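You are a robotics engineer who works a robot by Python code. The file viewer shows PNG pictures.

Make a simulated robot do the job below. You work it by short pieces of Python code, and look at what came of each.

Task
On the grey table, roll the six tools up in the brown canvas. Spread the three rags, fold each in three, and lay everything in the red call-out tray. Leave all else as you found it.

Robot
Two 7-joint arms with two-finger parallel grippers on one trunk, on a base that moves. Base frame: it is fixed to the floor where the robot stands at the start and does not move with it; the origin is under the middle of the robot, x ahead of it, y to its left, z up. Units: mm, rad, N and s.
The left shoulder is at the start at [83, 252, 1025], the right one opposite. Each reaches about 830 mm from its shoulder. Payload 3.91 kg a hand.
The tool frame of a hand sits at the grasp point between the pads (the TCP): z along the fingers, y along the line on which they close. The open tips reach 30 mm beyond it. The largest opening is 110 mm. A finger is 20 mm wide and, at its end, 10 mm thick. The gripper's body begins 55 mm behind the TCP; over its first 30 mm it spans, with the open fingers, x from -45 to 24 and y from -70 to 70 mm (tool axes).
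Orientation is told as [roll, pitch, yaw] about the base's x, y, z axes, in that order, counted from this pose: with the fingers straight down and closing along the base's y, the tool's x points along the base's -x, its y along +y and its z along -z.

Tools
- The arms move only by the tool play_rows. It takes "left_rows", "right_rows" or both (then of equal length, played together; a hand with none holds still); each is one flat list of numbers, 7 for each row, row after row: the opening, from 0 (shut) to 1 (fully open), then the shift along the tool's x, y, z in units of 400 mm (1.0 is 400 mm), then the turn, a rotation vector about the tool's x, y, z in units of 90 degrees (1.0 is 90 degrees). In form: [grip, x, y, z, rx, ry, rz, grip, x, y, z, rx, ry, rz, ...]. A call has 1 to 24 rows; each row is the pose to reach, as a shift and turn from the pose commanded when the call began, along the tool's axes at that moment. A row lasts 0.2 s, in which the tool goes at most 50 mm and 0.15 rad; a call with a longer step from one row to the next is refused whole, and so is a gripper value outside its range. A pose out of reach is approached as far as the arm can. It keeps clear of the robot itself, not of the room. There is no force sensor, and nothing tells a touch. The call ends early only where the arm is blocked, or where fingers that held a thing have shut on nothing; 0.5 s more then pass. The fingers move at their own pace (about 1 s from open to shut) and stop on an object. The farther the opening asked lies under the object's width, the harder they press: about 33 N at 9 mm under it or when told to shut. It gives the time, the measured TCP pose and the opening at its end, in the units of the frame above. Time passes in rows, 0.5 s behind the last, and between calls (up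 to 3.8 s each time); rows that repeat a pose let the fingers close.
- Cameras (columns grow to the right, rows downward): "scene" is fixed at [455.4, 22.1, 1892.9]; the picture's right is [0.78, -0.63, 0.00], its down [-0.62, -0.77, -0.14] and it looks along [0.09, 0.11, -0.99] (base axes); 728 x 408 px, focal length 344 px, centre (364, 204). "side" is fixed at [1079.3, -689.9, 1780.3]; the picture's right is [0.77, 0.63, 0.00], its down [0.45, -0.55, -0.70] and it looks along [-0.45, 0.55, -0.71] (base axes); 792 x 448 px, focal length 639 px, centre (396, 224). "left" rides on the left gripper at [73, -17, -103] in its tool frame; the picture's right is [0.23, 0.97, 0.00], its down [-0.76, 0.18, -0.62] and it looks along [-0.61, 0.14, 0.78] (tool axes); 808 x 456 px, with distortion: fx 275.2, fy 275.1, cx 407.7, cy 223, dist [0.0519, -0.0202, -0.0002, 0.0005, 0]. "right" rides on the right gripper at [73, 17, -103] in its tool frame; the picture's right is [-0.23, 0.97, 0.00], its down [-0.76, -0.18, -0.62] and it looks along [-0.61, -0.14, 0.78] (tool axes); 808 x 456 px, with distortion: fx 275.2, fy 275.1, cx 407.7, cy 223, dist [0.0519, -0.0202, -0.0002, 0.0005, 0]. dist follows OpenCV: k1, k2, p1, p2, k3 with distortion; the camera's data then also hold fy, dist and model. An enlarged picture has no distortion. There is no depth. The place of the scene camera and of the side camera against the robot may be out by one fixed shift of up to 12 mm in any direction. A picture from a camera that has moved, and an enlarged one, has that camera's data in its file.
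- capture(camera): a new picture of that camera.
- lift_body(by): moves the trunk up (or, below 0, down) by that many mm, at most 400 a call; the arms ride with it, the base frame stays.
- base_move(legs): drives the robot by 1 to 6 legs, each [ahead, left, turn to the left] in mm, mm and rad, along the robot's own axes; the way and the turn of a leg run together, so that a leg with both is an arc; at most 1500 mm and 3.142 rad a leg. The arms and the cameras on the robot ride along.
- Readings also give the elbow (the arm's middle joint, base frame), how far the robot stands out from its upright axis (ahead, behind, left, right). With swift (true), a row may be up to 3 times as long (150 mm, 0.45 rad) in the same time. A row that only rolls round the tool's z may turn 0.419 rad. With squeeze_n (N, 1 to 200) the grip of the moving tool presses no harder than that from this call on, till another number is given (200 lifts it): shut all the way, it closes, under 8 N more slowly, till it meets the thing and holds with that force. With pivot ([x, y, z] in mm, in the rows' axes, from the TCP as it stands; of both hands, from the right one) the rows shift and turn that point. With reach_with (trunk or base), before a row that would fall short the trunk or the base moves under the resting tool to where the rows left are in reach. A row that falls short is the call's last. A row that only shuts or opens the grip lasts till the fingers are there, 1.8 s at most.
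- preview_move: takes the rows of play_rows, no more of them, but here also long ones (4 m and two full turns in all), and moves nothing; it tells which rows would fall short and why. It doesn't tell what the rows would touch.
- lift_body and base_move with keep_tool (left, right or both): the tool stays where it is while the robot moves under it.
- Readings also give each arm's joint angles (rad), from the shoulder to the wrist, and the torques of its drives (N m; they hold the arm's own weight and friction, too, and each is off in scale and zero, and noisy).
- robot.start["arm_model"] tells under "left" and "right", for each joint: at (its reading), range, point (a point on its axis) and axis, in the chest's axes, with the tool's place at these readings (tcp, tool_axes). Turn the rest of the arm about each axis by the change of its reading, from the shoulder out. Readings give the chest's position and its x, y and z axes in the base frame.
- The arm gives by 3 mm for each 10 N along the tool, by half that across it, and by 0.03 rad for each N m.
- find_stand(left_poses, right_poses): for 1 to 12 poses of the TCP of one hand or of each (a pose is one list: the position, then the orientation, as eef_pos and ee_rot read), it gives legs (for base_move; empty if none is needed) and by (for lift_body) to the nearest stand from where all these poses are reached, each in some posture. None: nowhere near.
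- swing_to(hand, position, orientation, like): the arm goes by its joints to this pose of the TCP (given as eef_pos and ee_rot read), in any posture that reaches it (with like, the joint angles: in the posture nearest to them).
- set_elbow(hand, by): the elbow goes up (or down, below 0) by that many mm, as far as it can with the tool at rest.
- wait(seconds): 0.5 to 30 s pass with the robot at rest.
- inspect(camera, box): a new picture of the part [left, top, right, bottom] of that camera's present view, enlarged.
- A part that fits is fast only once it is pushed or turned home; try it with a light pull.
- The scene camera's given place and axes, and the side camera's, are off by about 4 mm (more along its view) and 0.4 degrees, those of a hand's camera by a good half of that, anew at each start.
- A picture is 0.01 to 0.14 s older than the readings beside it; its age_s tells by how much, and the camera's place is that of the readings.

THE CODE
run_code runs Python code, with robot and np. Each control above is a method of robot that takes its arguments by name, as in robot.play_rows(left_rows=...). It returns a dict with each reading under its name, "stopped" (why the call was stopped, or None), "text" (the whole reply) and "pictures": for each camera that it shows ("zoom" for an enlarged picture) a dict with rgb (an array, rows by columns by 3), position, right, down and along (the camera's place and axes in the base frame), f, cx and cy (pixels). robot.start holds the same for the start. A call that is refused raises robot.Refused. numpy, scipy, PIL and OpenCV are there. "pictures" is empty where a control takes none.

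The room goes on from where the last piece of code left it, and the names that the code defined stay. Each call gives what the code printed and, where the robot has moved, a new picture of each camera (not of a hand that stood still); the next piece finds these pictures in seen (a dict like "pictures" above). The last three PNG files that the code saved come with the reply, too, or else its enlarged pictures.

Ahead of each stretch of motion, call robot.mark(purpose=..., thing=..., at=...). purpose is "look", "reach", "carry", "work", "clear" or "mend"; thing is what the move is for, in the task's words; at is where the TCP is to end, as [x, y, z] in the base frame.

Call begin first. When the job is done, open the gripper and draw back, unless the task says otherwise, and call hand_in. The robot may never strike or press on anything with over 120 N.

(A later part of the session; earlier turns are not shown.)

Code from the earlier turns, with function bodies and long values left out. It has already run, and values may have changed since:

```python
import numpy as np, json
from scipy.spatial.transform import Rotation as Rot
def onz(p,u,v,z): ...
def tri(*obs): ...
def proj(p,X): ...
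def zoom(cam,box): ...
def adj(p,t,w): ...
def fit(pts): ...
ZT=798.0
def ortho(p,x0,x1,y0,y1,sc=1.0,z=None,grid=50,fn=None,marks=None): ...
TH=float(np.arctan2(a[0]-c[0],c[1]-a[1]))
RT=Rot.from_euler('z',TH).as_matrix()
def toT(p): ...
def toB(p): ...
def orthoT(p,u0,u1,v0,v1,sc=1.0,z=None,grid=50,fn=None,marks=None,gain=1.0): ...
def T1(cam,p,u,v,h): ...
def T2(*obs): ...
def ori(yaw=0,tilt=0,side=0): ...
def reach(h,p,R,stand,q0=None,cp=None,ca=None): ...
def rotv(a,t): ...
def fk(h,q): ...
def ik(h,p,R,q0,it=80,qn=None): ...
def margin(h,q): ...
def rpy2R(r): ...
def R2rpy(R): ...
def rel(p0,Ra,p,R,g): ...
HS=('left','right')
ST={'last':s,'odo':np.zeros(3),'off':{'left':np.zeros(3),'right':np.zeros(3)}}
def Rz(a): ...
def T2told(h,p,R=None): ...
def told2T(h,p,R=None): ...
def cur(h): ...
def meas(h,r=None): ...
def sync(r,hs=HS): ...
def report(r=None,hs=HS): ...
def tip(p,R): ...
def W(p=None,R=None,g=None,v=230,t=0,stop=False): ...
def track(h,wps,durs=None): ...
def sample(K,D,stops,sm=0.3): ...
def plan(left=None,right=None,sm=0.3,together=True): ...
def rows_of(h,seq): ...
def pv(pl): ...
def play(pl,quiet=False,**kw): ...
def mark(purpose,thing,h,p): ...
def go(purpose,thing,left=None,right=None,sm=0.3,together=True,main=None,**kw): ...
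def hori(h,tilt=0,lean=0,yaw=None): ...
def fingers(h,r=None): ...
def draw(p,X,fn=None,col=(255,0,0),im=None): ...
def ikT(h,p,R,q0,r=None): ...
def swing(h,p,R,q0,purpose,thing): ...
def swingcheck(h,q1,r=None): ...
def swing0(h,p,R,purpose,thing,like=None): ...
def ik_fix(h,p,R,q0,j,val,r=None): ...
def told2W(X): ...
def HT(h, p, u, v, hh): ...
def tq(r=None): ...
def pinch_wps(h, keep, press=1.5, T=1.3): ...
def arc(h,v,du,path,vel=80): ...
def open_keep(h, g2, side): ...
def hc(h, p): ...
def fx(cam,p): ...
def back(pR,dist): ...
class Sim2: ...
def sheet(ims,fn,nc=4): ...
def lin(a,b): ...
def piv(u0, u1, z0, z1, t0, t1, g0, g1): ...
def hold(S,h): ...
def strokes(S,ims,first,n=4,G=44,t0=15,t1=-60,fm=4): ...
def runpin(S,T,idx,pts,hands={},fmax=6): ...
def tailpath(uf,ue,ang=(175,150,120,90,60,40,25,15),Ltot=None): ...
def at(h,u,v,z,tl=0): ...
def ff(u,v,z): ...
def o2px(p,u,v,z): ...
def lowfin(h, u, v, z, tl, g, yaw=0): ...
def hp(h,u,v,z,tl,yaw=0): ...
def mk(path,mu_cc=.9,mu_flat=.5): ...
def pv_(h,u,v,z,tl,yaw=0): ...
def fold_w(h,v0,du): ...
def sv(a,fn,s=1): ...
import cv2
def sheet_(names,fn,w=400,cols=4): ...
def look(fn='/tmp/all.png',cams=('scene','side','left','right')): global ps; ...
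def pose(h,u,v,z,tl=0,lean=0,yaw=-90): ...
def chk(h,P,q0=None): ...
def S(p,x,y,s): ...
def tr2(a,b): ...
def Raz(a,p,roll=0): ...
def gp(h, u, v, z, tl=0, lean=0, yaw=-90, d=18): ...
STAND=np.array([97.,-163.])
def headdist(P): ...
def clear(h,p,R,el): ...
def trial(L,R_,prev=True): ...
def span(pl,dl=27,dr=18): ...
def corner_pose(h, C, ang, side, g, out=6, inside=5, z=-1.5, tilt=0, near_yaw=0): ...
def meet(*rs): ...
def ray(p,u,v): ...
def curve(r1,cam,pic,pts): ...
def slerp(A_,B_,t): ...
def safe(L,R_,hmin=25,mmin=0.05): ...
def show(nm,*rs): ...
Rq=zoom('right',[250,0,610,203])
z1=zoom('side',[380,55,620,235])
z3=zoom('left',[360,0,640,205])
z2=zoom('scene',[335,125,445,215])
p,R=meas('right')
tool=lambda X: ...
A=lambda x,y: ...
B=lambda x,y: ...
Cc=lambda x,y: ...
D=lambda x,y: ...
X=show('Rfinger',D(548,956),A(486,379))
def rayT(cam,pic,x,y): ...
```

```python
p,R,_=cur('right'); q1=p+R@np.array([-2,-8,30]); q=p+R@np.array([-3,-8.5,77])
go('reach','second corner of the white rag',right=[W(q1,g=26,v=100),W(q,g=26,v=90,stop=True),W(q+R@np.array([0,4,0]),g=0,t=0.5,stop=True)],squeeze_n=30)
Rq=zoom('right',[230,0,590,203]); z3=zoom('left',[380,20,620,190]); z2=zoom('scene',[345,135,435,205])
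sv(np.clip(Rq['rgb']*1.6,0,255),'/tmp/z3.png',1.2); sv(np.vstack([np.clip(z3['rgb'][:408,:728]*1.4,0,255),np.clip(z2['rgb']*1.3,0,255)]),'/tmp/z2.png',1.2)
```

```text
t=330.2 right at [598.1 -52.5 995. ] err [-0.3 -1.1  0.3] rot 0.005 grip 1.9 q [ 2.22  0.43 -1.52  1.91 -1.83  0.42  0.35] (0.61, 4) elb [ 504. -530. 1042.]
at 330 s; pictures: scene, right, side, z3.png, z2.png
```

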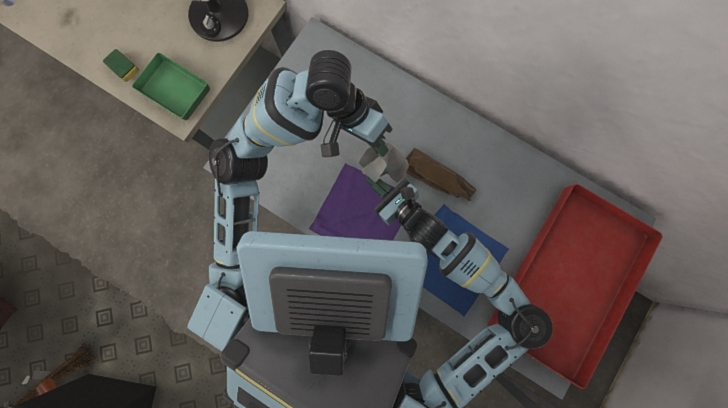

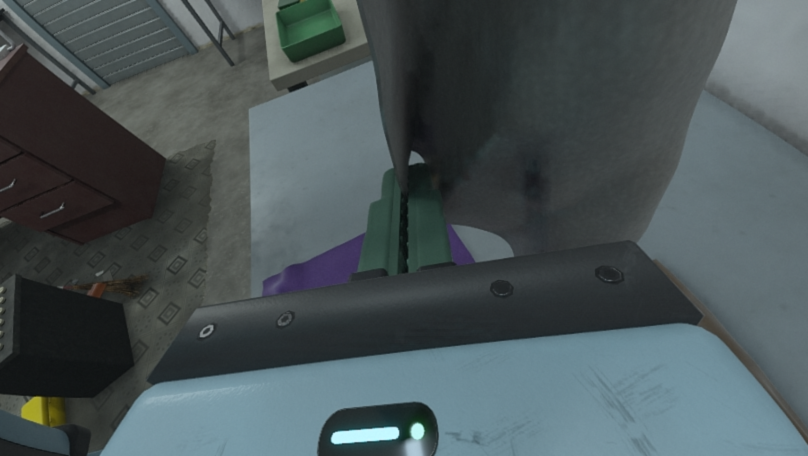

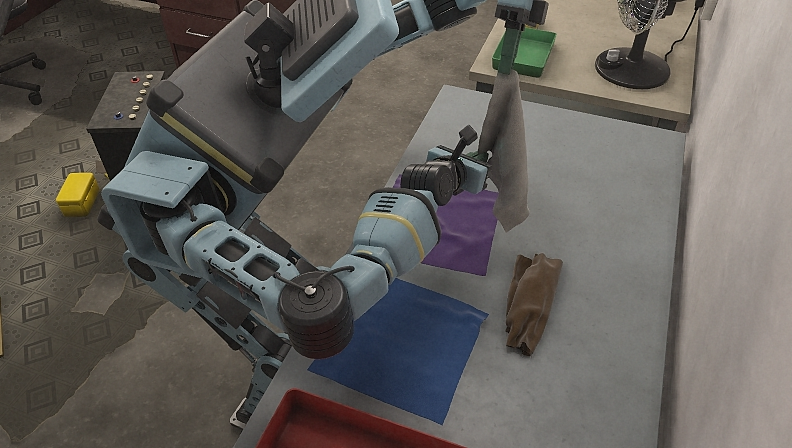

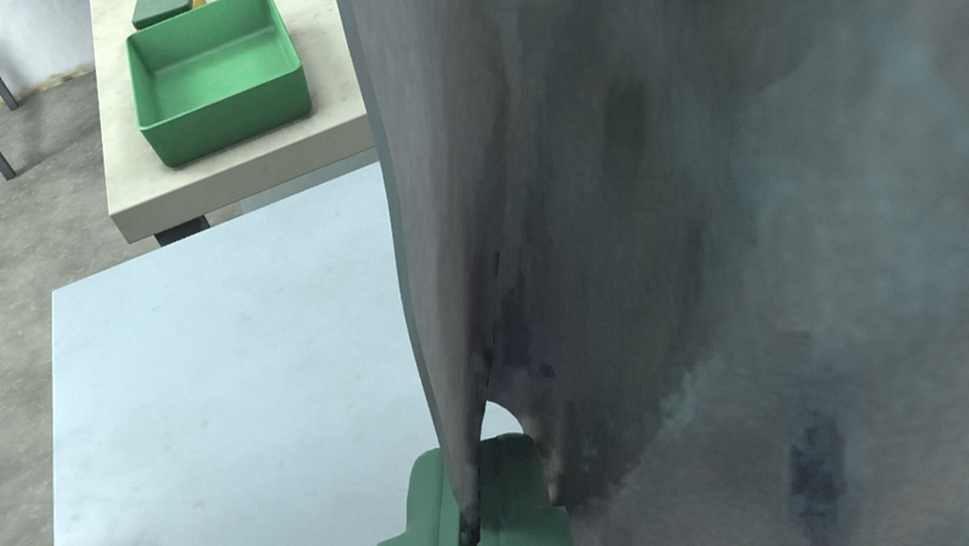

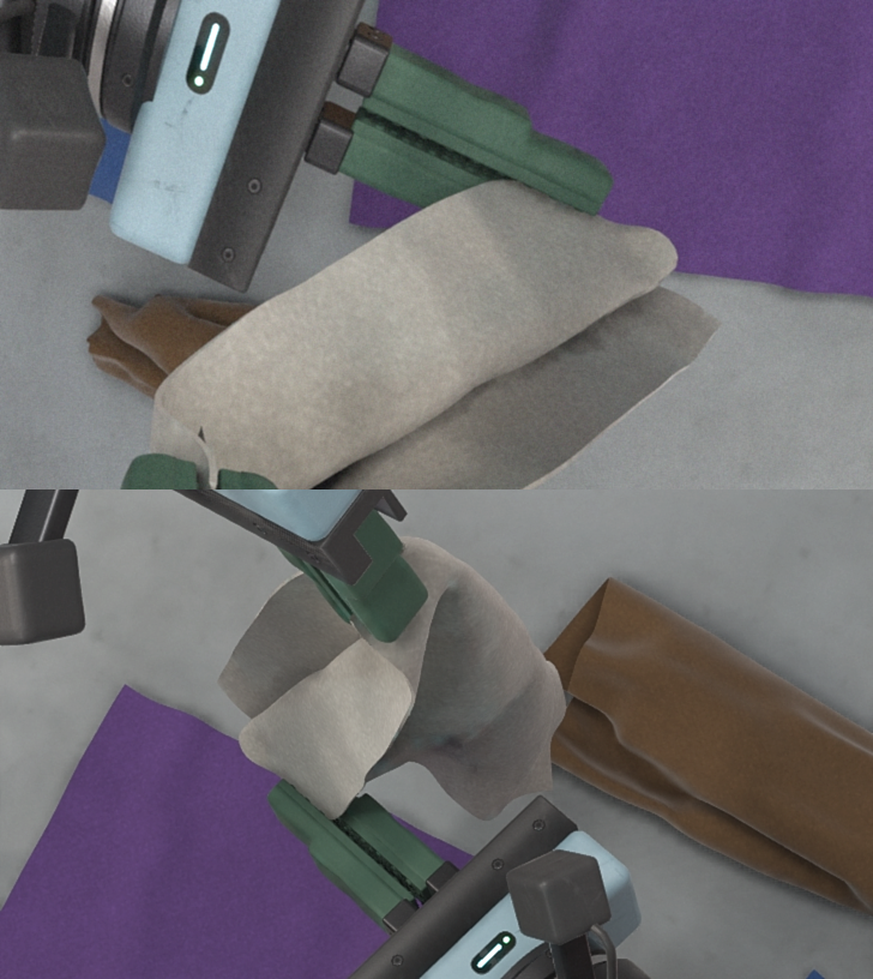

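```python
f1=zoom('side',[170,230,370,448]); sv(np.clip(f1['rgb']*1.5,0,255),'/tmp/z1.png',1.5)
f2=zoom('scene',[120,100,300,260]); sv(np.clip(f2['rgb']*1.5,0,255),'/tmp/z2.png',1.4)
S0=seen['side']
for nm,px,hs in [('foot',(236,424),(0,30)),('knee R',(272,368),(300,400,450,500)),('knee L',(322,283),(300,400,450,500)),('beige leg',(485,90),(600,700,760))]:
    print(nm,[T1('side',S0,*px,h-ZT).round() for h in hs])
print('beige corner',tr2(('side',S0,470,72),('scene',seen['scene'],185,140)))
print(robot.start['text'][:1500])
```

```text
foot [array([  16., -300.,    0.]), array([  29., -312.,   30.])]
knee R [array([ 154., -244.,  300.]), array([ 197., -295.,  400.]), array([ 219., -321.,  450.]), array([ 241., -346.,  500.])]
knee L [array([154.,  68., 300.]), array([197.,  -4., 400.]), array([219., -40., 450.]), array([241., -76., 500.])]
beige leg [array([436., 783., 600.]), array([466., 631., 700.]), array([484., 540., 760.])]
beige corner (array([426., 590., -21.]), array([0.7, 0.7]))
clock: 0.0
left_eef_pos: [388.3, 348.2, 1015.5]
left_ee_rot: [-0.002, 0.009, 0.0]
left_gripper_width: 110.0
left_joint angles: [0.382, 2.073, 0.567, 2.107, 2.155, -1.574, 0.733]
left_joint torques: [7.61, 10.4, 7.66, -3.68, 0.1, -0.25, -0.04]
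left_elbow: [144.9, 535.7, 1190.0]
right_eef_pos: [338.3, -341.1, 1029.7]
right_ee_rot: [-0.005, 0.003, 0.005]
right_gripper_width: 110.0
right_joint angles: [0.599, 2.032, 0.487, 2.241, -0.916, 1.628, -2.342]
right_joint torques: [5.74, 9.14, 6.21, -3.78, 0.01, -0.07, -0.05]
right_elbow: [110.1, -543.9, 1185.9]
trunk travel left (down, up): [-285.0, 229.0]
robot x, y, heading: [0.1, -0.8, 0.001]
stands out: [440.0, 320.0, 620.0, 620.0]
chest position: [66.3, 0.1, 1036.4]
chest axes: [[0.8254, 0.0, -0.5645], [0.0, 1.0, 0.0], [0.5645, 0.0, 0.8254]]
at 331 s; pictures: z1.png, z2.png
```

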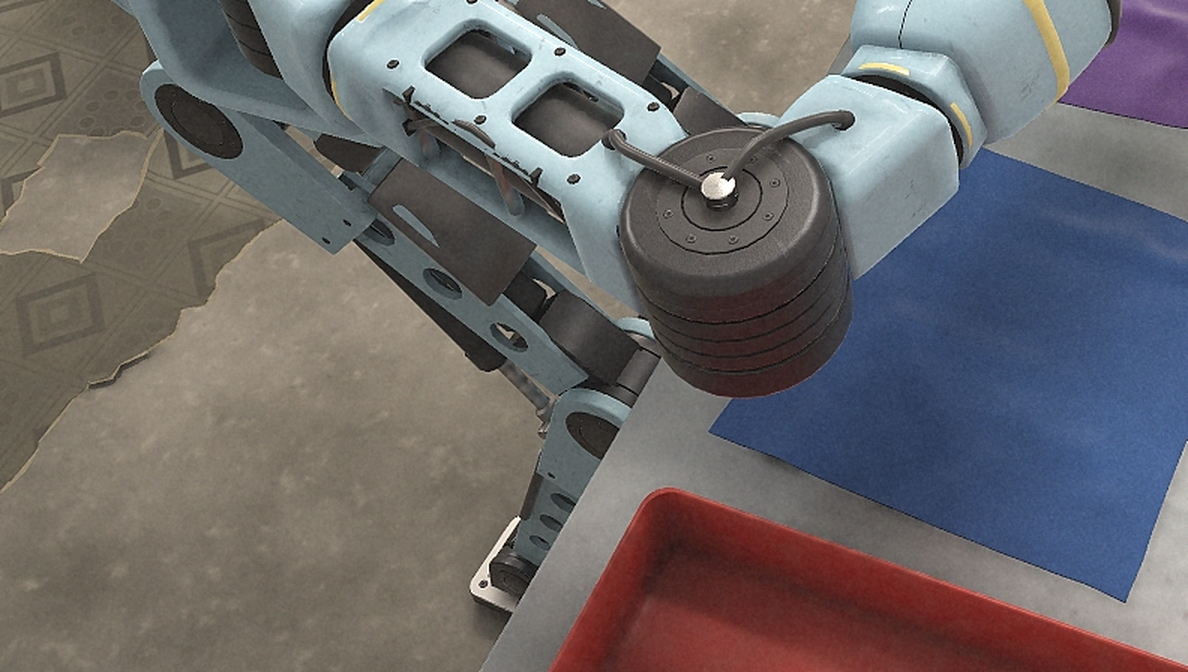

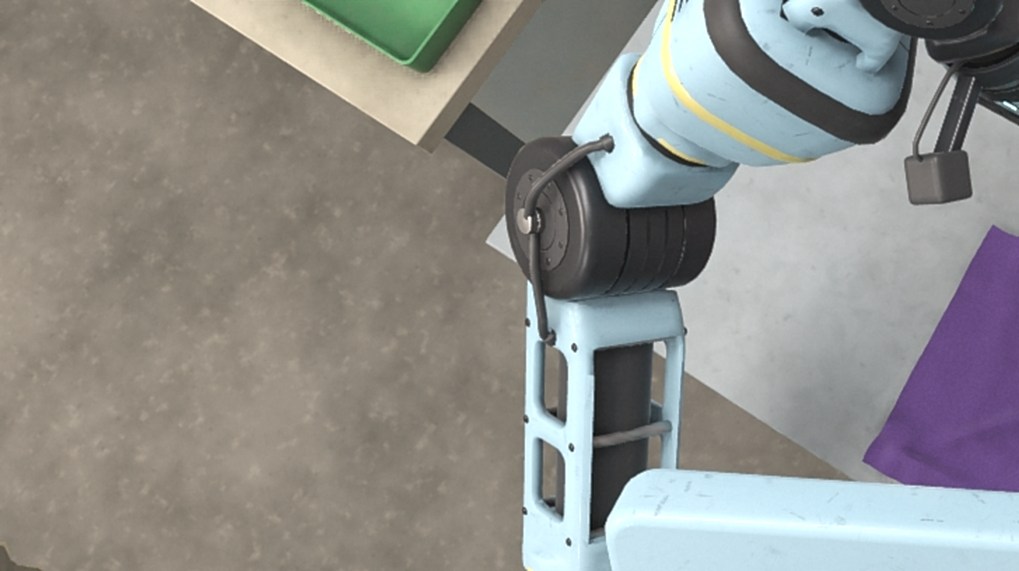

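```python
S1=seen['scene']
for a in [(155,378),(70,371),(35,400),(150,407)]: print(a,[T1('scene',S1,*a,h-ZT)[:2].round() for h in (0,400,600,800)])
for a in [(164,71),(157,127),(87,128),(114,71)]: print(a,[T1('side',S0,*a,h-ZT)[:2].round() for h in (400,600,800)])
print('yellow',T1('side',S0,90,200,50-ZT).round())
pl_t=cur('left')[0]+27*cur('left')[1][:,2]; pr_t=cur('right')[0]+18*cur('right')[1][:,2]; print(pl_t,pr_t,np.linalg.norm(pl_t-pr_t))
L1=[W(*gp('left',665,0,360,-10,22,-2,27)),W(*gp('left',700,36,284,-15,6,0,27))]
R1_=[W(*gp('right',665,-128,240,-16,38,-92)),W(*gp('right',708,-156,284,-18,8,-90))]
pl=safe(L1,R1_); print(span(pl))
```

```text
(155, 378) [array([-693.,  455.]), array([-454.,  333.]), array([-335.,  272.]), array([-216.,  211.])]
(70, 371) [array([-903.,  850.]), array([-620.,  644.]), array([-479.,  541.]), array([-337.,  438.])]
(35, 400) [array([-1109.,   912.]), array([-783.,  693.]), array([-620.,  584.]), array([-457.,  474.])]
(150, 407) [array([-818.,  392.]), array([-554.,  283.]), array([-421.,  228.]), array([-289.,  174.])]
(164, 71) [array([-865.,  772.]), array([-624.,  515.]), array([-383.,  257.])]
(157, 127) [array([-668.,  447.]), array([-455.,  237.]), array([-243.,   27.])]
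(87, 128) [array([-900.,  355.]), array([-654.,  158.]), array([-408.,  -38.])]
(114, 71) [array([-1053.,   703.]), array([-785.,  455.]), array([-516.,  208.])]
yellow [-1001.   315.    50.]
[ 632.    -40.49 1184.59] [602.18 -34.9  988.55] 198.3728294540335
left margin (0.18, 6) head (115, 0) err 0
right margin (0.37, 1) head (45, 5) err 0
[192. 179. 170. 168. 171. 171. 170. 176. 187. 192.]
at 331 s; pictures: none, as the robot has not moved
```

```python
g1=zoom('side',[40,40,280,230]); g2=zoom('scene',[0,300,240,408]); g3=zoom('right',[0,200,300,456])
sv(np.clip(g1['rgb']*1.9,0,255),'/tmp/z1.png',1.3); sv(np.clip(g2['rgb']*2.2,0,255),'/tmp/z2.png',1.3); sv(np.clip(g3['rgb']*2.2,0,255),'/tmp/z3.png',1.3)
```

```text
at 331 s; pictures: z1.png, z2.png, z3.png
```

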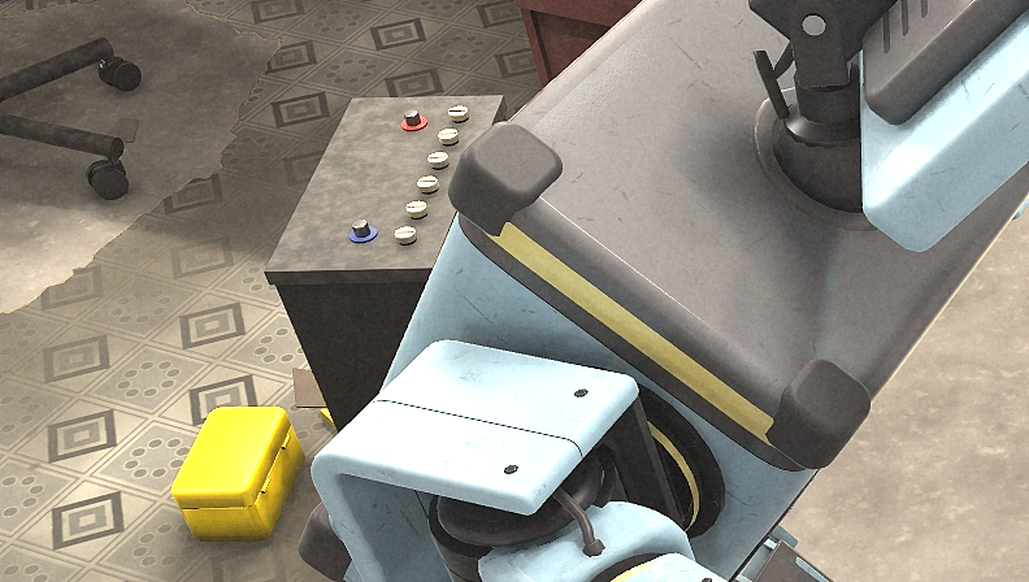

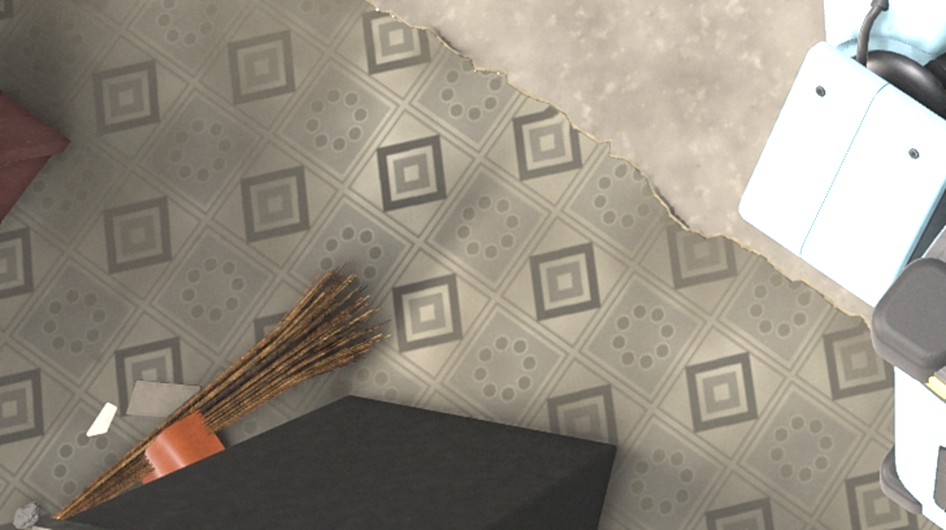

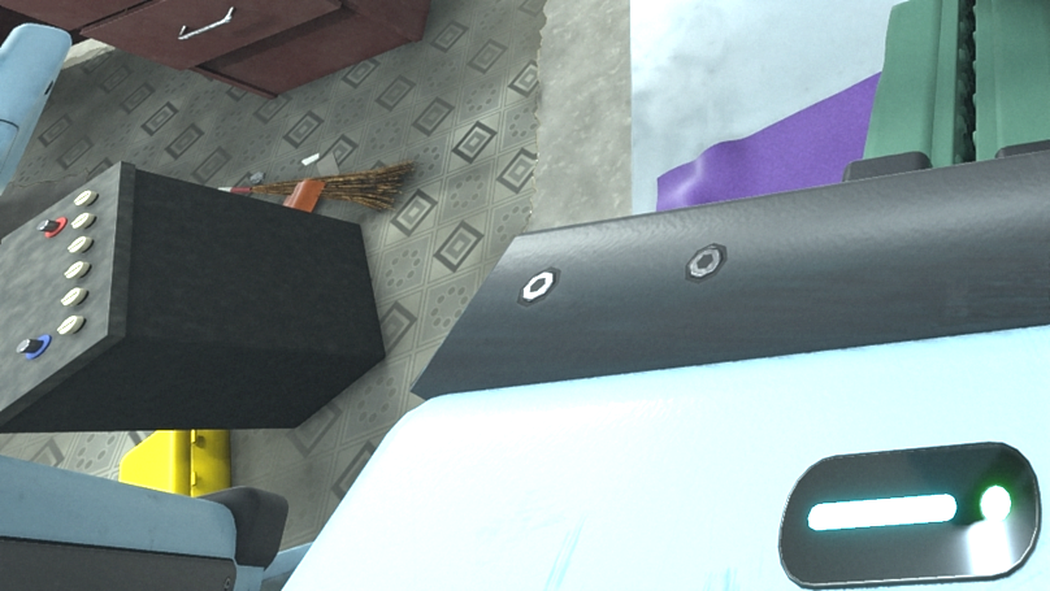

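```python
go('work','white rag, spread',L1,R1_,squeeze_n=30)
def standT(r=None):
    r=r or ST['last']; x,y,th=r['robot x, y, heading']; o=ST['odo']; M=Rz(o[2])@RT
    return (M.T@(np.array([x,y,0.])-[o[0],o[1],0]))[:2],th-TH-o[2]
def drive(to,purpose,thing,h='left'):
    global STAND
    s,a=standT(); d=np.array(to,float)-s; leg=Rz(-a)[:2,:2]@d
    mark(purpose,thing,h,cur(h)[0]+[d[0],d[1],0])
    r=robot.base_move(legs=[[float(leg[0]),float(leg[1]),0.0]]); sync(r); STAND=standT()[0]
    print('stand',STAND.round(1),'heading %.3f'%standT()[1],r['stopped']); report(r); return r
print(standT())
r=drive((100,160),'carry','white rag, to spread it')
```

```text
t=333.4 left at [ 693.1   39.9 1108. ] err [0.  1.1 0.1] rot 0.008 grip 2.3 q [ 2.55  0.57 -1.34  1.35  1.69 -1.8   0.81] (0.21, 6) elb [ 450.  247. 1142.]
t=333.4 right at [ 702.2 -160.  1099.6] err [-0.3 -1.5  0.6] rot 0.007 grip 1.9 q [ 2.71  0.13 -1.62  1.13 -1.28  1.52 -0.56] (0.26, 1) elb [ 476. -431. 1193.]
(array([  96.94, -162.79]), np.float64(0.009100467150716218))
stand [102.4 161. ] heading 0.021 None
t=336.9 left at [ 693.2  367.8 1108.4] err [0. 0. 0.] rot 0.000 grip 2.3 q [ 2.55  0.57 -1.34  1.35  1.69 -1.8   0.81] (0.21, 6) elb [ 447.  574. 1142.]
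t=336.9 right at [ 703.8  168.1 1099.3] err [0. 0. 0.] rot 0.000 grip 1.9 q [ 2.71  0.13 -1.62  1.13 -1.28  1.52 -0.55] (0.26, 1) elb [ 480. -105. 1192.]
at 337 s; pictures: scene, right, left, side
```

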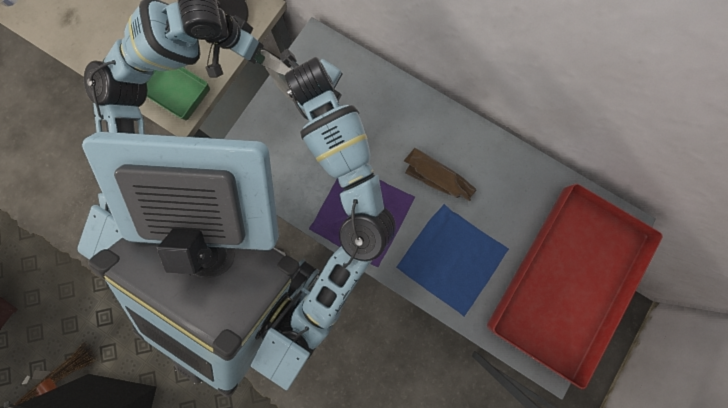

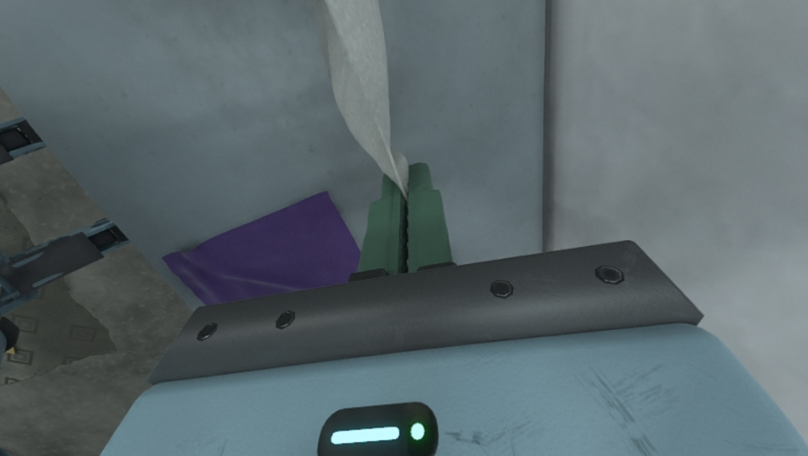

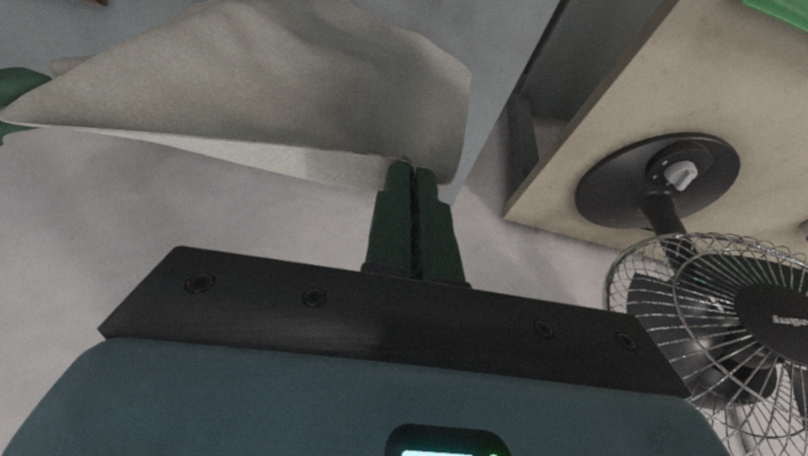

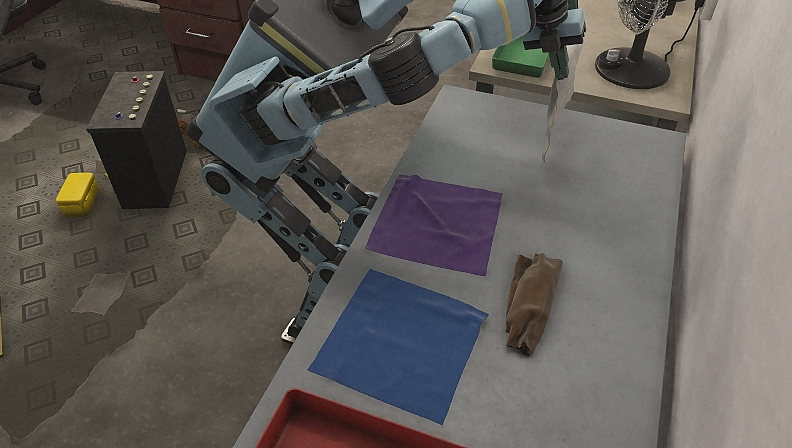

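```python
zp=zoom('side',[345,165,525,285]); zb=zoom('side',[290,260,510,435])
def corners(pic,kind,cam='side',h=1.0):
    hsv=cv2.cvtColor(np.ascontiguousarray(pic['rgb']),cv2.COLOR_RGB2HSV); H,S_,V=[hsv[...,i].astype(int) for i in range(3)]
    m={'purple':(H>125)&(H<160)&(S_>70),'blue':(H>100)&(H<120)&(S_>110)}[kind].astype(np.uint8)
    m=cv2.morphologyEx(m,cv2.MORPH_OPEN,np.ones((3,3))); c=max(cv2.findContours(m,cv2.RETR_EXTERNAL,cv2.CHAIN_APPROX_NONE)[0],key=cv2.contourArea)[:,0,:]
    P=np.array([T1(cam,pic,x,y,h)[:2] if cam not in HS else HT(cam,pic,x,y,h)[:2] for x,y in c[::2]])
    out={n:P[np.argmax(P@np.array(d))].round(1) for n,d in dict(NL=(-1,1),NR=(-1,-1),FL=(1,1),FR=(1,-1)).items()}
    return out,cv2.contourArea(P.astype(np.float32)),P
PC,a,_=corners(zp,'purple'); print(PC,a); BC,a,_=corners(zb,'blue'); print(BC,a)
R0_=seen['right']; print('right cam',HT('right',R0_,327,192,1).round(1),HT('right',R0_,163,257,1).round(1))
sv(np.hstack([orthoT(fx('side',zp),380,720,-220,120,2.2,z=ZT+1,grid=20,gain=1.7),orthoT(fx('side',zb),380,720,-530,-190,2.2,z=ZT+1,grid=20,gain=1.7)]),'/tmp/o.png')
zw=zoom('side',[490,20,650,175]); sv(np.clip(zw['rgb']*1.3,0,255),'/tmp/z1.png',1.2)
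print([T1('side',seen['side'],545,164,h).round() for h in (20,40,60,80)])
```

```text
{'NL': array([432.4,  79.7]), 'NR': array([ 414. , -166.5]), 'FL': array([640.9,  88.7]), 'FR': array([ 667.6, -162. ])} 61044.116342341265
{'NL': array([ 445.2, -225.3]), 'NR': array([ 431.1, -480.2]), 'FL': array([ 697.1, -252.3]), 'FR': array([ 683.8, -495.7])} 61232.83662138926
right cam [641.1  88.6 799. ] [400.9  67.6 799. ]
[array([713., 202., 818.]), array([715., 177., 838.]), array([716., 152., 858.]), array([718., 126., 878.])]
at 337 s; pictures: o.png, z1.png
```

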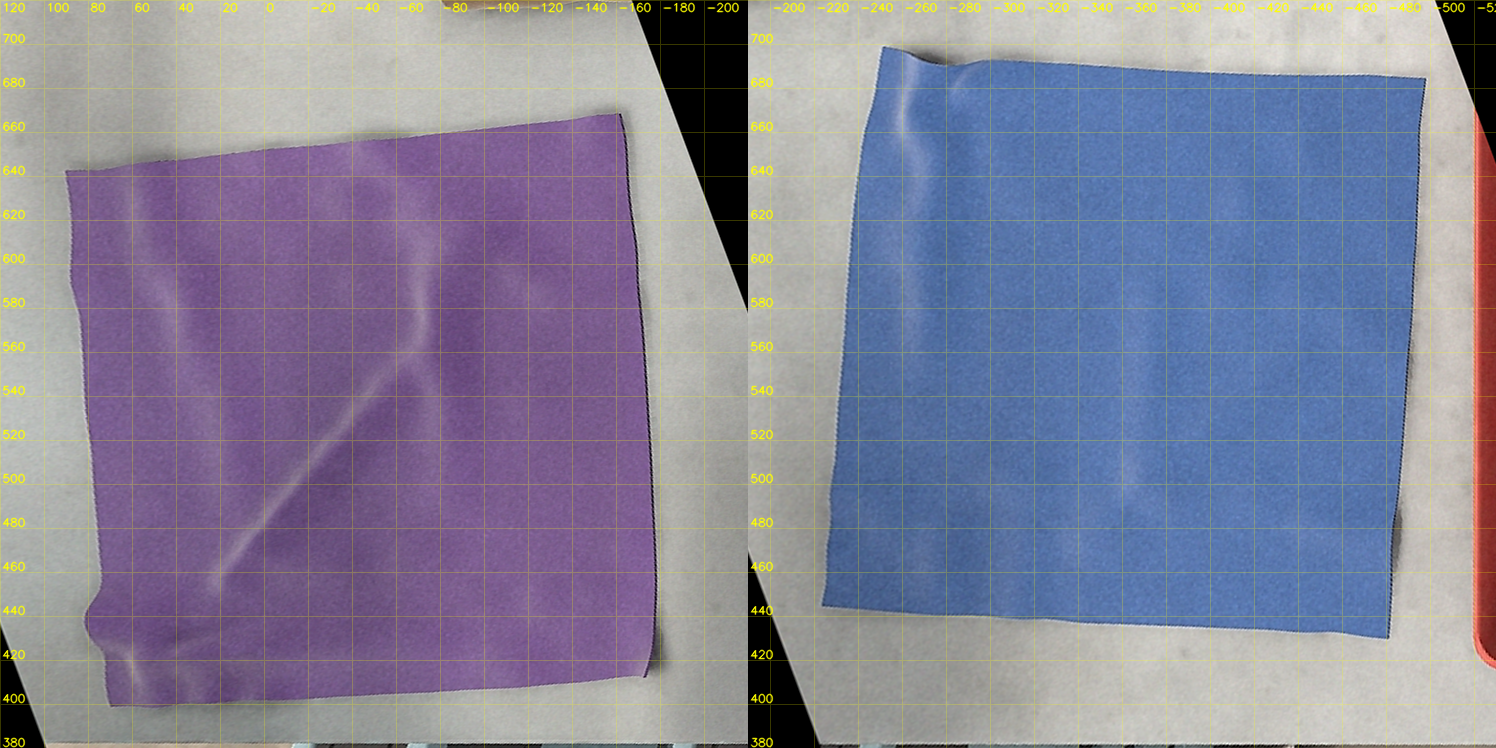

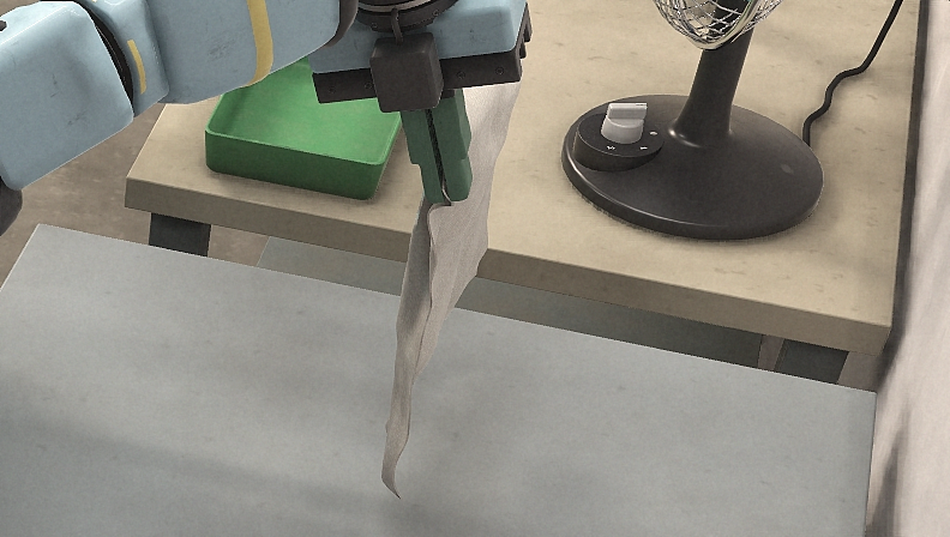

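```python
L=[W(*gp('left',700,366,228,-12,3,0,27),v=150),W(*gp('left',630,352,168,-5,0,0,27),v=150),W(*gp('left',542,343,84,2,0,0,27),v=150),W(*gp('left',484,340,28,7,0,0,27),v=130),W(*gp('left',458,340,7,8,0,0,27),v=80)]
R_=[W(*gp('right',709,171,226,-18,6,-90),v=150),W(*gp('right',639,156,168,-14,5,-90),v=150),W(*gp('right',552,146,88,-8,2,-90),v=150),W(*gp('right',494,143,36,-8,0,-90),v=130),W(*gp('right',470,143,18,-8,0,-90),v=80)]
pl=safe(L,R_); print(span(pl))
go('work','white rag, spread',L,R_,squeeze_n=30)
z2=zoom('scene',[215,60,375,215]); z1=zoom('side',[400,85,580,200])
sv(np.hstack([orthoT(fx('scene',z2),400,760,90,450,2.1,z=ZT+2,grid=20,gain=1.2),orthoT(fx('side',z1),400,760,90,450,2.1,z=ZT+2,grid=20,gain=1.1)]),'/tmp/o.png')
```

```text
left margin (0.22, 4) head (144, 6) err 0
right margin (0.32, 4) head (45, 5) err 0
[194. 195. 195. 196. 196. 196. 196. 197. 197. 197. 197. 197. 197. 198. 198. 198.]
t=340.9 left at [461.  341.1 832.8] err [-0.7  1.1  1.1] rot 0.003 grip 2.3 q [ 2.13  0.82 -1.54  2.3   1.68 -1.61  1.46] (0.22, 4) elb [ 422.  642. 1016.]
t=340.9 right at [466.9 143.8 834.3] err [-0.6  0.8  0.5] rot 0.005 grip 1.9 q [ 2.52  0.23 -1.87  2.2  -1.55  1.25  0.38] (0.32, 4) elb [ 507. -140. 1127.]
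at 341 s; pictures: scene, right, left, side, o.png
```

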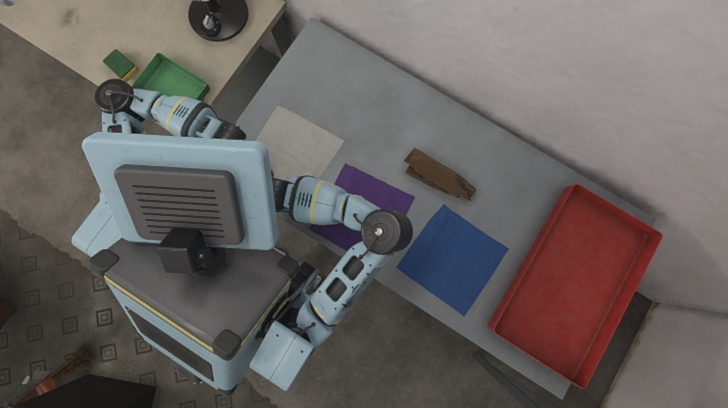

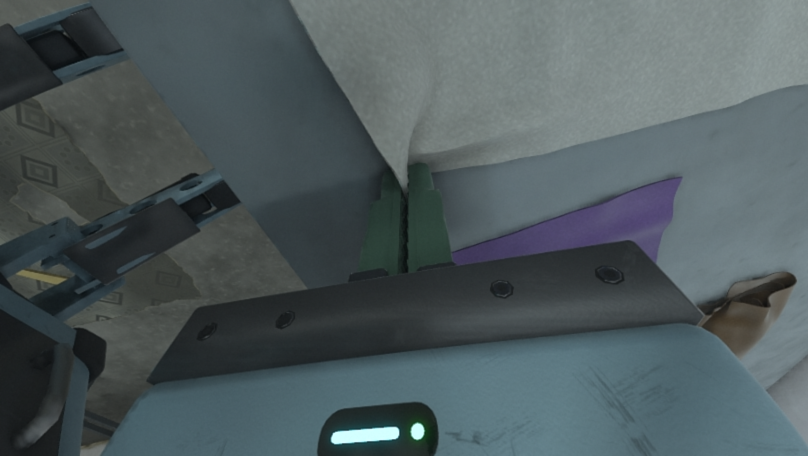

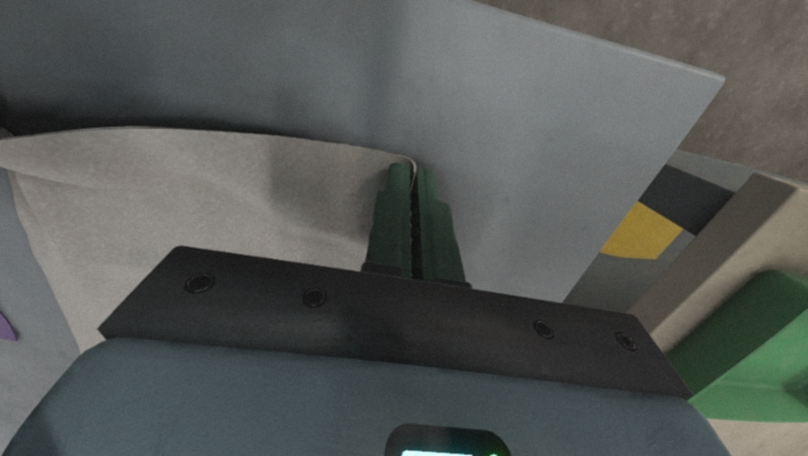

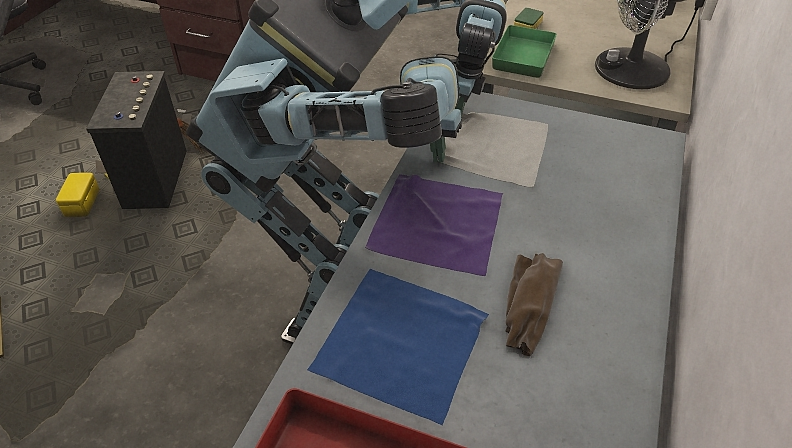

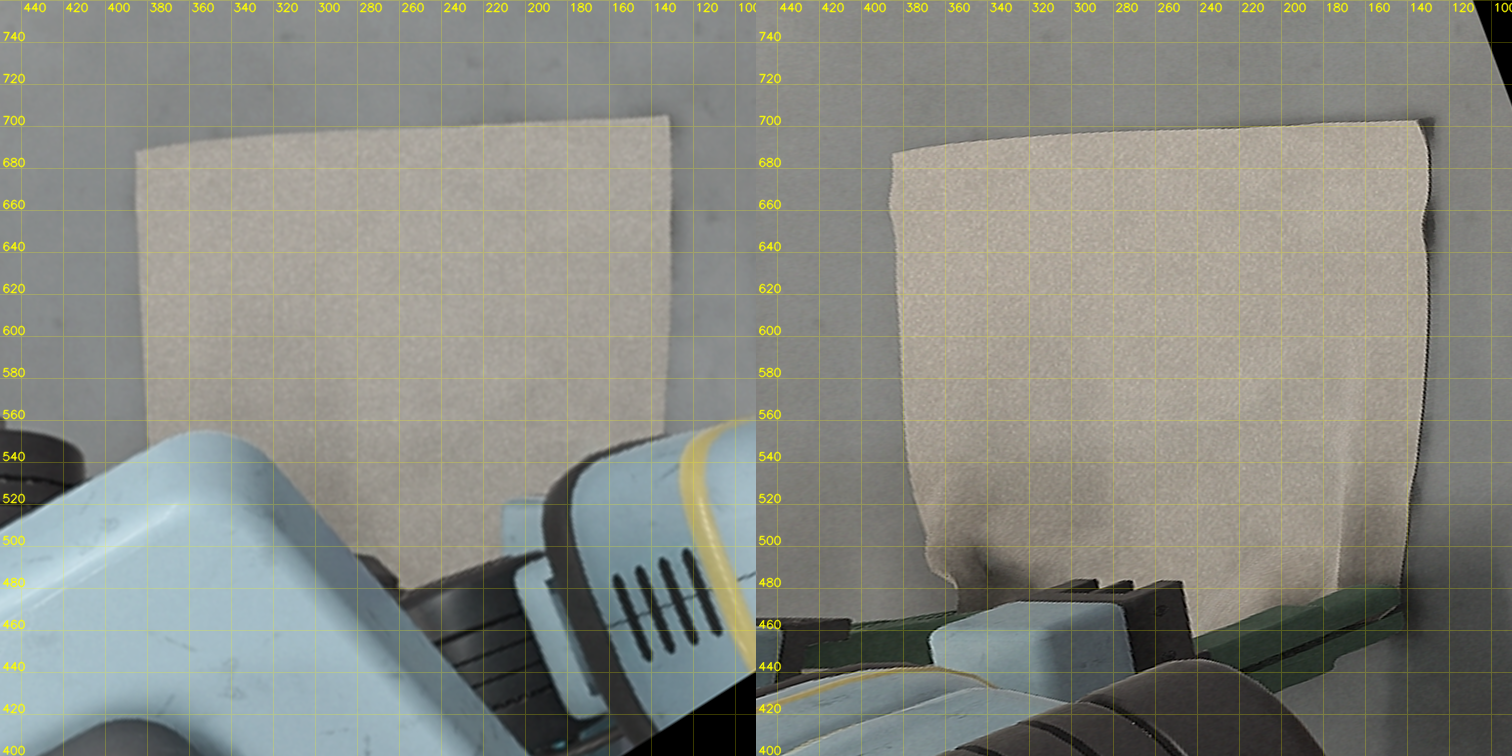

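```python
L=[W(*pose('left',450,345,-1,9,0,0),t=0.5,stop=True),W(*pose('left',449,365,-1,9,0,0),g=40,t=0.9,stop=True),W(*pose('left',447,362,42,9,0,0),g=31,v=120)]
R_=[W(*gp('right',467,140,18,-8,0,-90),t=0.5,stop=True),W(*gp('right',467,140,20,-8,0,-90),g=26,t=0.9,stop=True),W(*pose('right',464,142,45,-4,0,-78),g=31,v=120)]
go('clear','white rag',L,R_,squeeze_n=30,sm=0.2)
R_=[W(*pose('right',455,152,42,0,0,0),g=31)]
safe(None,R_)
go('reach','near corners of the white rag',None,R_,squeeze_n=30)
def handortho(boxes,sc=4.5,gain=1.5,fn='/tmp/o.png'):
    ims=[]
    for h,(u,v) in boxes.items():
        P=robot.capture(camera=h)['pictures'][h]; HP[h]=P
        ims.append(orthoT(fx(h,P),u-70,u+70,v-80,v+80,sc,z=ZT+1,grid=10,gain=gain))
    sv(np.hstack(ims),fn)
HP={}
handortho({'left':(460,350),'right':(460,160)},gain=1.2)
z1=zoom('side',[400,85,580,200]); sv(orthoT(fx('side',z1),400,760,90,450,2.1,z=ZT+1,grid=20,gain=1.1),'/tmp/o2.png')
```

```text
t=343.9 left at [451.2 362.9 869.5] err [-0.5  0.9 -0.1] rot 0.004 grip 31.4 q [ 2.2   0.9  -1.49  2.33  1.82 -1.66  1.43] (0.18, 4) elb [ 404.  660. 1036.]
t=343.9 right at [461.6 142.9 873.7] err [-0.3  0.9  0.8] rot 0.002 grip 31.0 q [ 2.56  0.27 -1.78  2.17 -1.37  1.31  0.08] (0.35, 4) elb [ 500. -151. 1142.]
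right margin (0.34, 4) head (68, 5) err 0
t=346.5 right at [454.7 152.5 870.4] err [-0.3  0.5  0.4] rot 0.005 grip 31.0 q [ 2.43  0.26 -1.68  2.13 -1.38  1.4  -1.28] (0.38, 4) elb [ 512. -148. 1105.]
at 347 s; pictures: scene, right, left, side, o.png, o2.png
```

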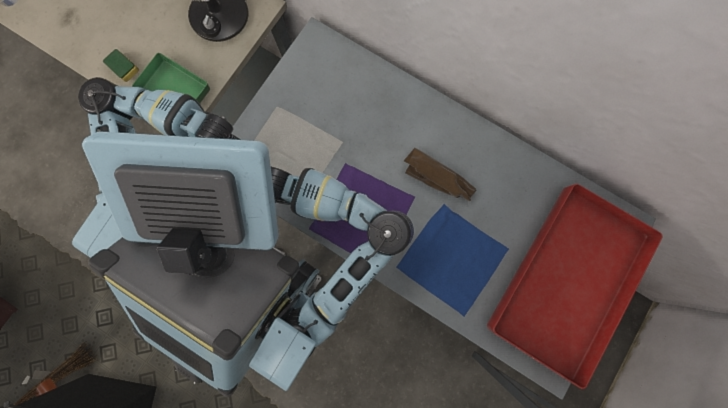

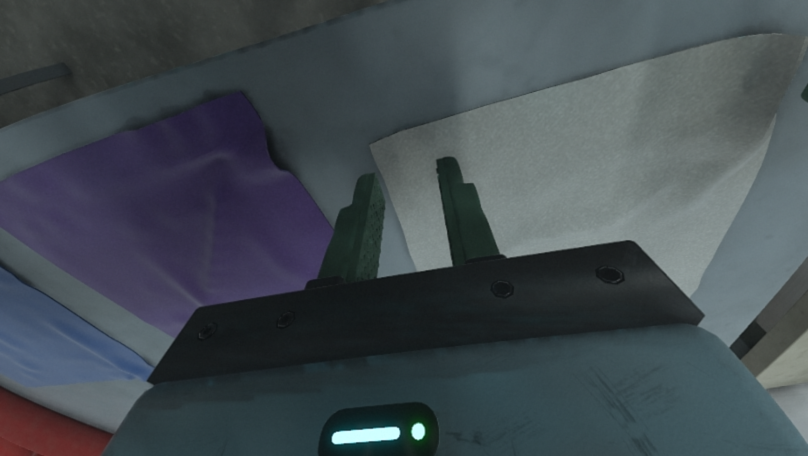

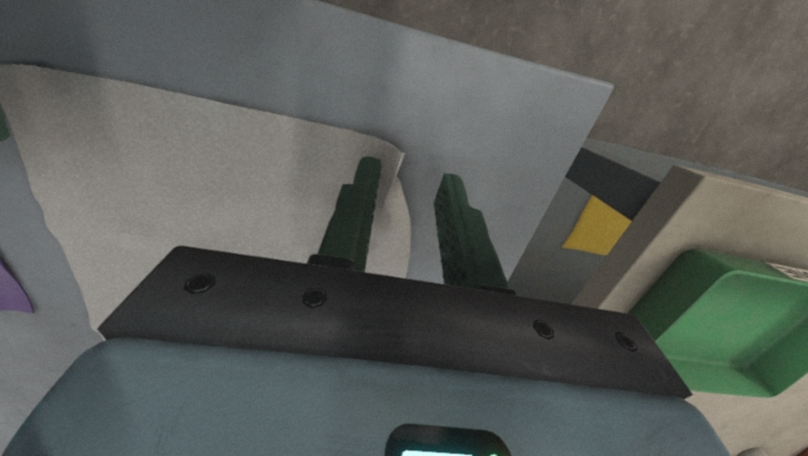

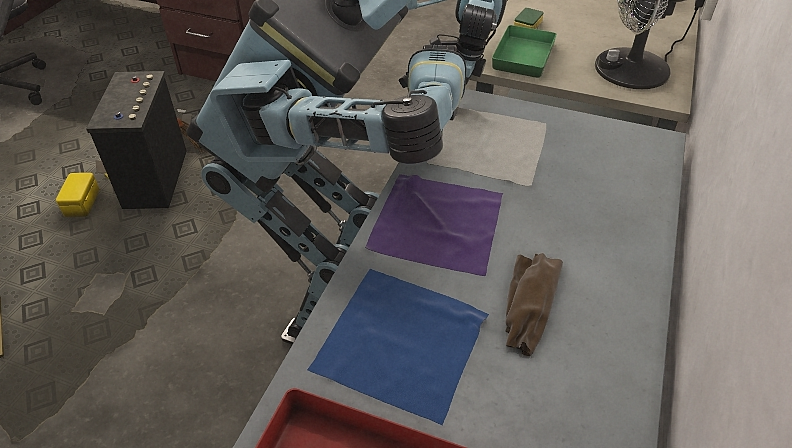

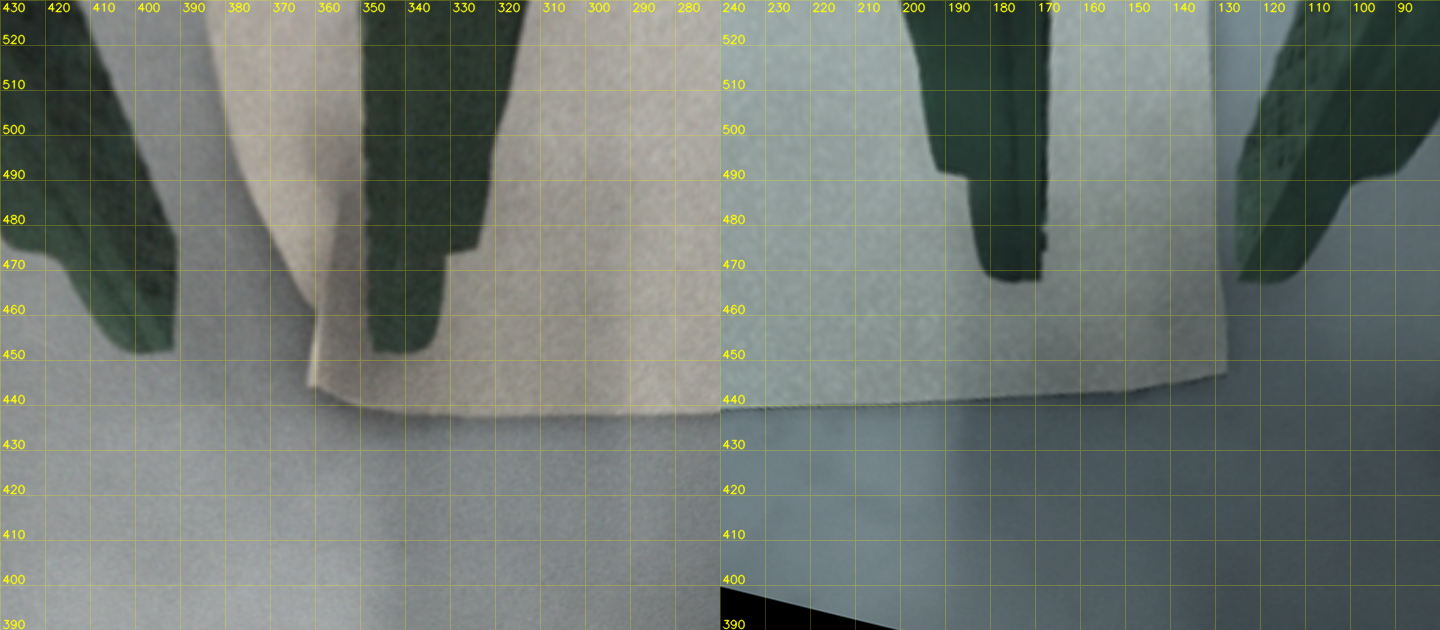

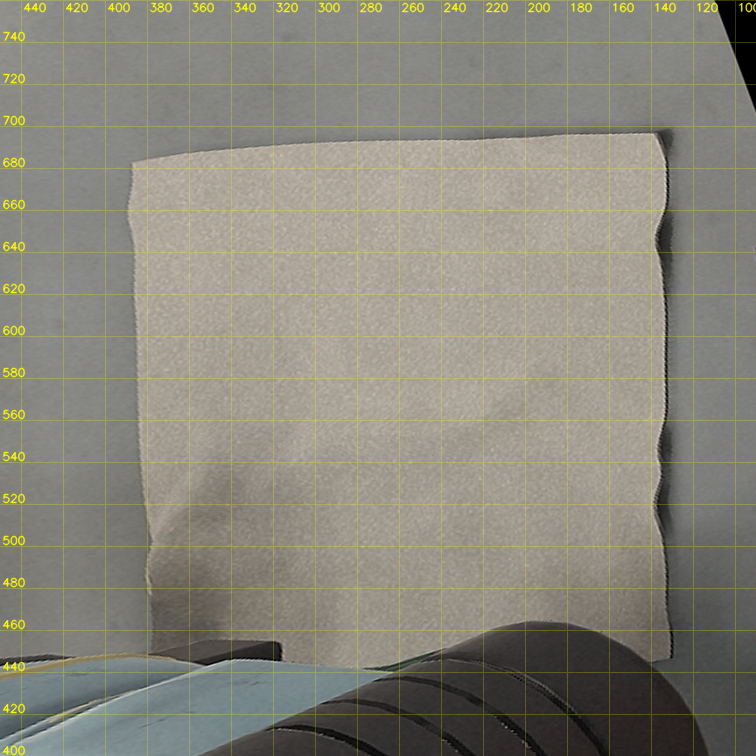

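```python
za=zoom('left',[320,110,480,240]); zb=zoom('right',[690,10,808,150])
sv(np.hstack([np.clip(za['rgb']*1.6,0,255),np.clip(zb['rgb']*1.7,0,255)]),'/tmp/z1.png')
print('NR',HT('right',HP['right'],370,144,1.5).round(1),HT('right',HP['right'],450,116,1.5).round(1))
```

```text
NR [446.9 128.4 799.5] [441.3 181.8 799.5]
at 347 s; pictures: z1.png
```

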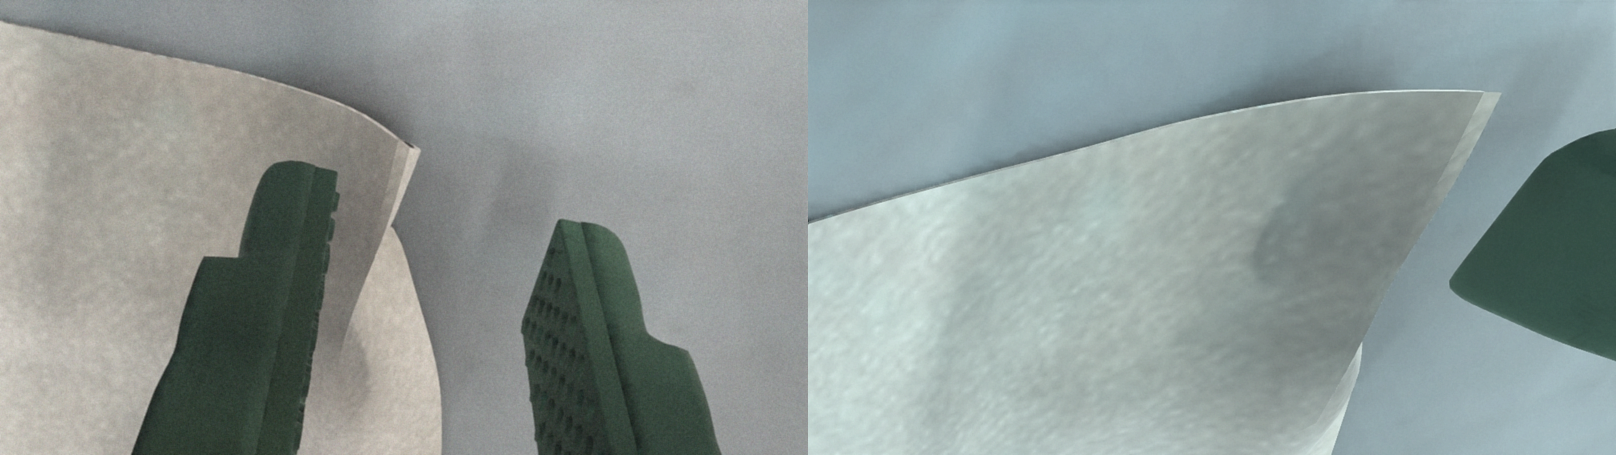

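```python
def tilted(P,tl):   # tilt a pose about the closing axis, keeping the fingertips
    p,R=P[0],P[1]; t=p+30*R[:,2]; ax=R[:,1]*np.sign(R[1,1]); R2_=Rot.from_rotvec(ax*np.radians(tl)).as_matrix()@R
    return tip(t,R2_)+[0,0,10*abs(np.sin(np.radians(tl)))*0.5],R2_
pL,RL_=pose('left',447,359,0.5,9,0,0)
pR,RR_,eR=corner_pose('right',(447,128.4),96,-1,31,7,6,-1.0,1,0)
L=[W(pL+[0,0,24],RL_,g=26,v=120),W(pL,v=60,stop=True),W(pL+[0,-8,-1],g=0,t=1.3,stop=True)]
R_=[W(pR+[0,0,20],RR_,g=31,v=120),W(pR,v=60,stop=True),W(pR+[0,0,-1.5]+eR*12,g=0,t=1.3,stop=True)]
go('reach','near corners of the white rag',L,R_,squeeze_n=30)
za=zoom('left',[300,100,520,224]); zb=zoom('right',[300,100,520,224])
sv(np.hstack([np.clip(za['rgb']*1.6,0,255),np.clip(zb['rgb']*1.7,0,255)]),'/tmp/z1.png')
```

```text
t=350.0 left at [451.5 352.3 831.8] err [-0.2  1.3  4.7] rot 0.008 grip 5.9 q [ 2.12  0.87 -1.54  2.33  1.69 -1.6   1.44] (0.19, 4) elb [ 411.  653. 1016.]
t=350.0 right at [449.3 163.5 829.4] err [-0.1  0.7  3.9] rot 0.006 grip 2.5 q [ 2.36  0.22 -1.75  2.13 -1.49  1.34 -1.34] (0.39, 4) elb [ 519. -133. 1081.]
at 350 s; pictures: scene, right, left, side, z1.png
```

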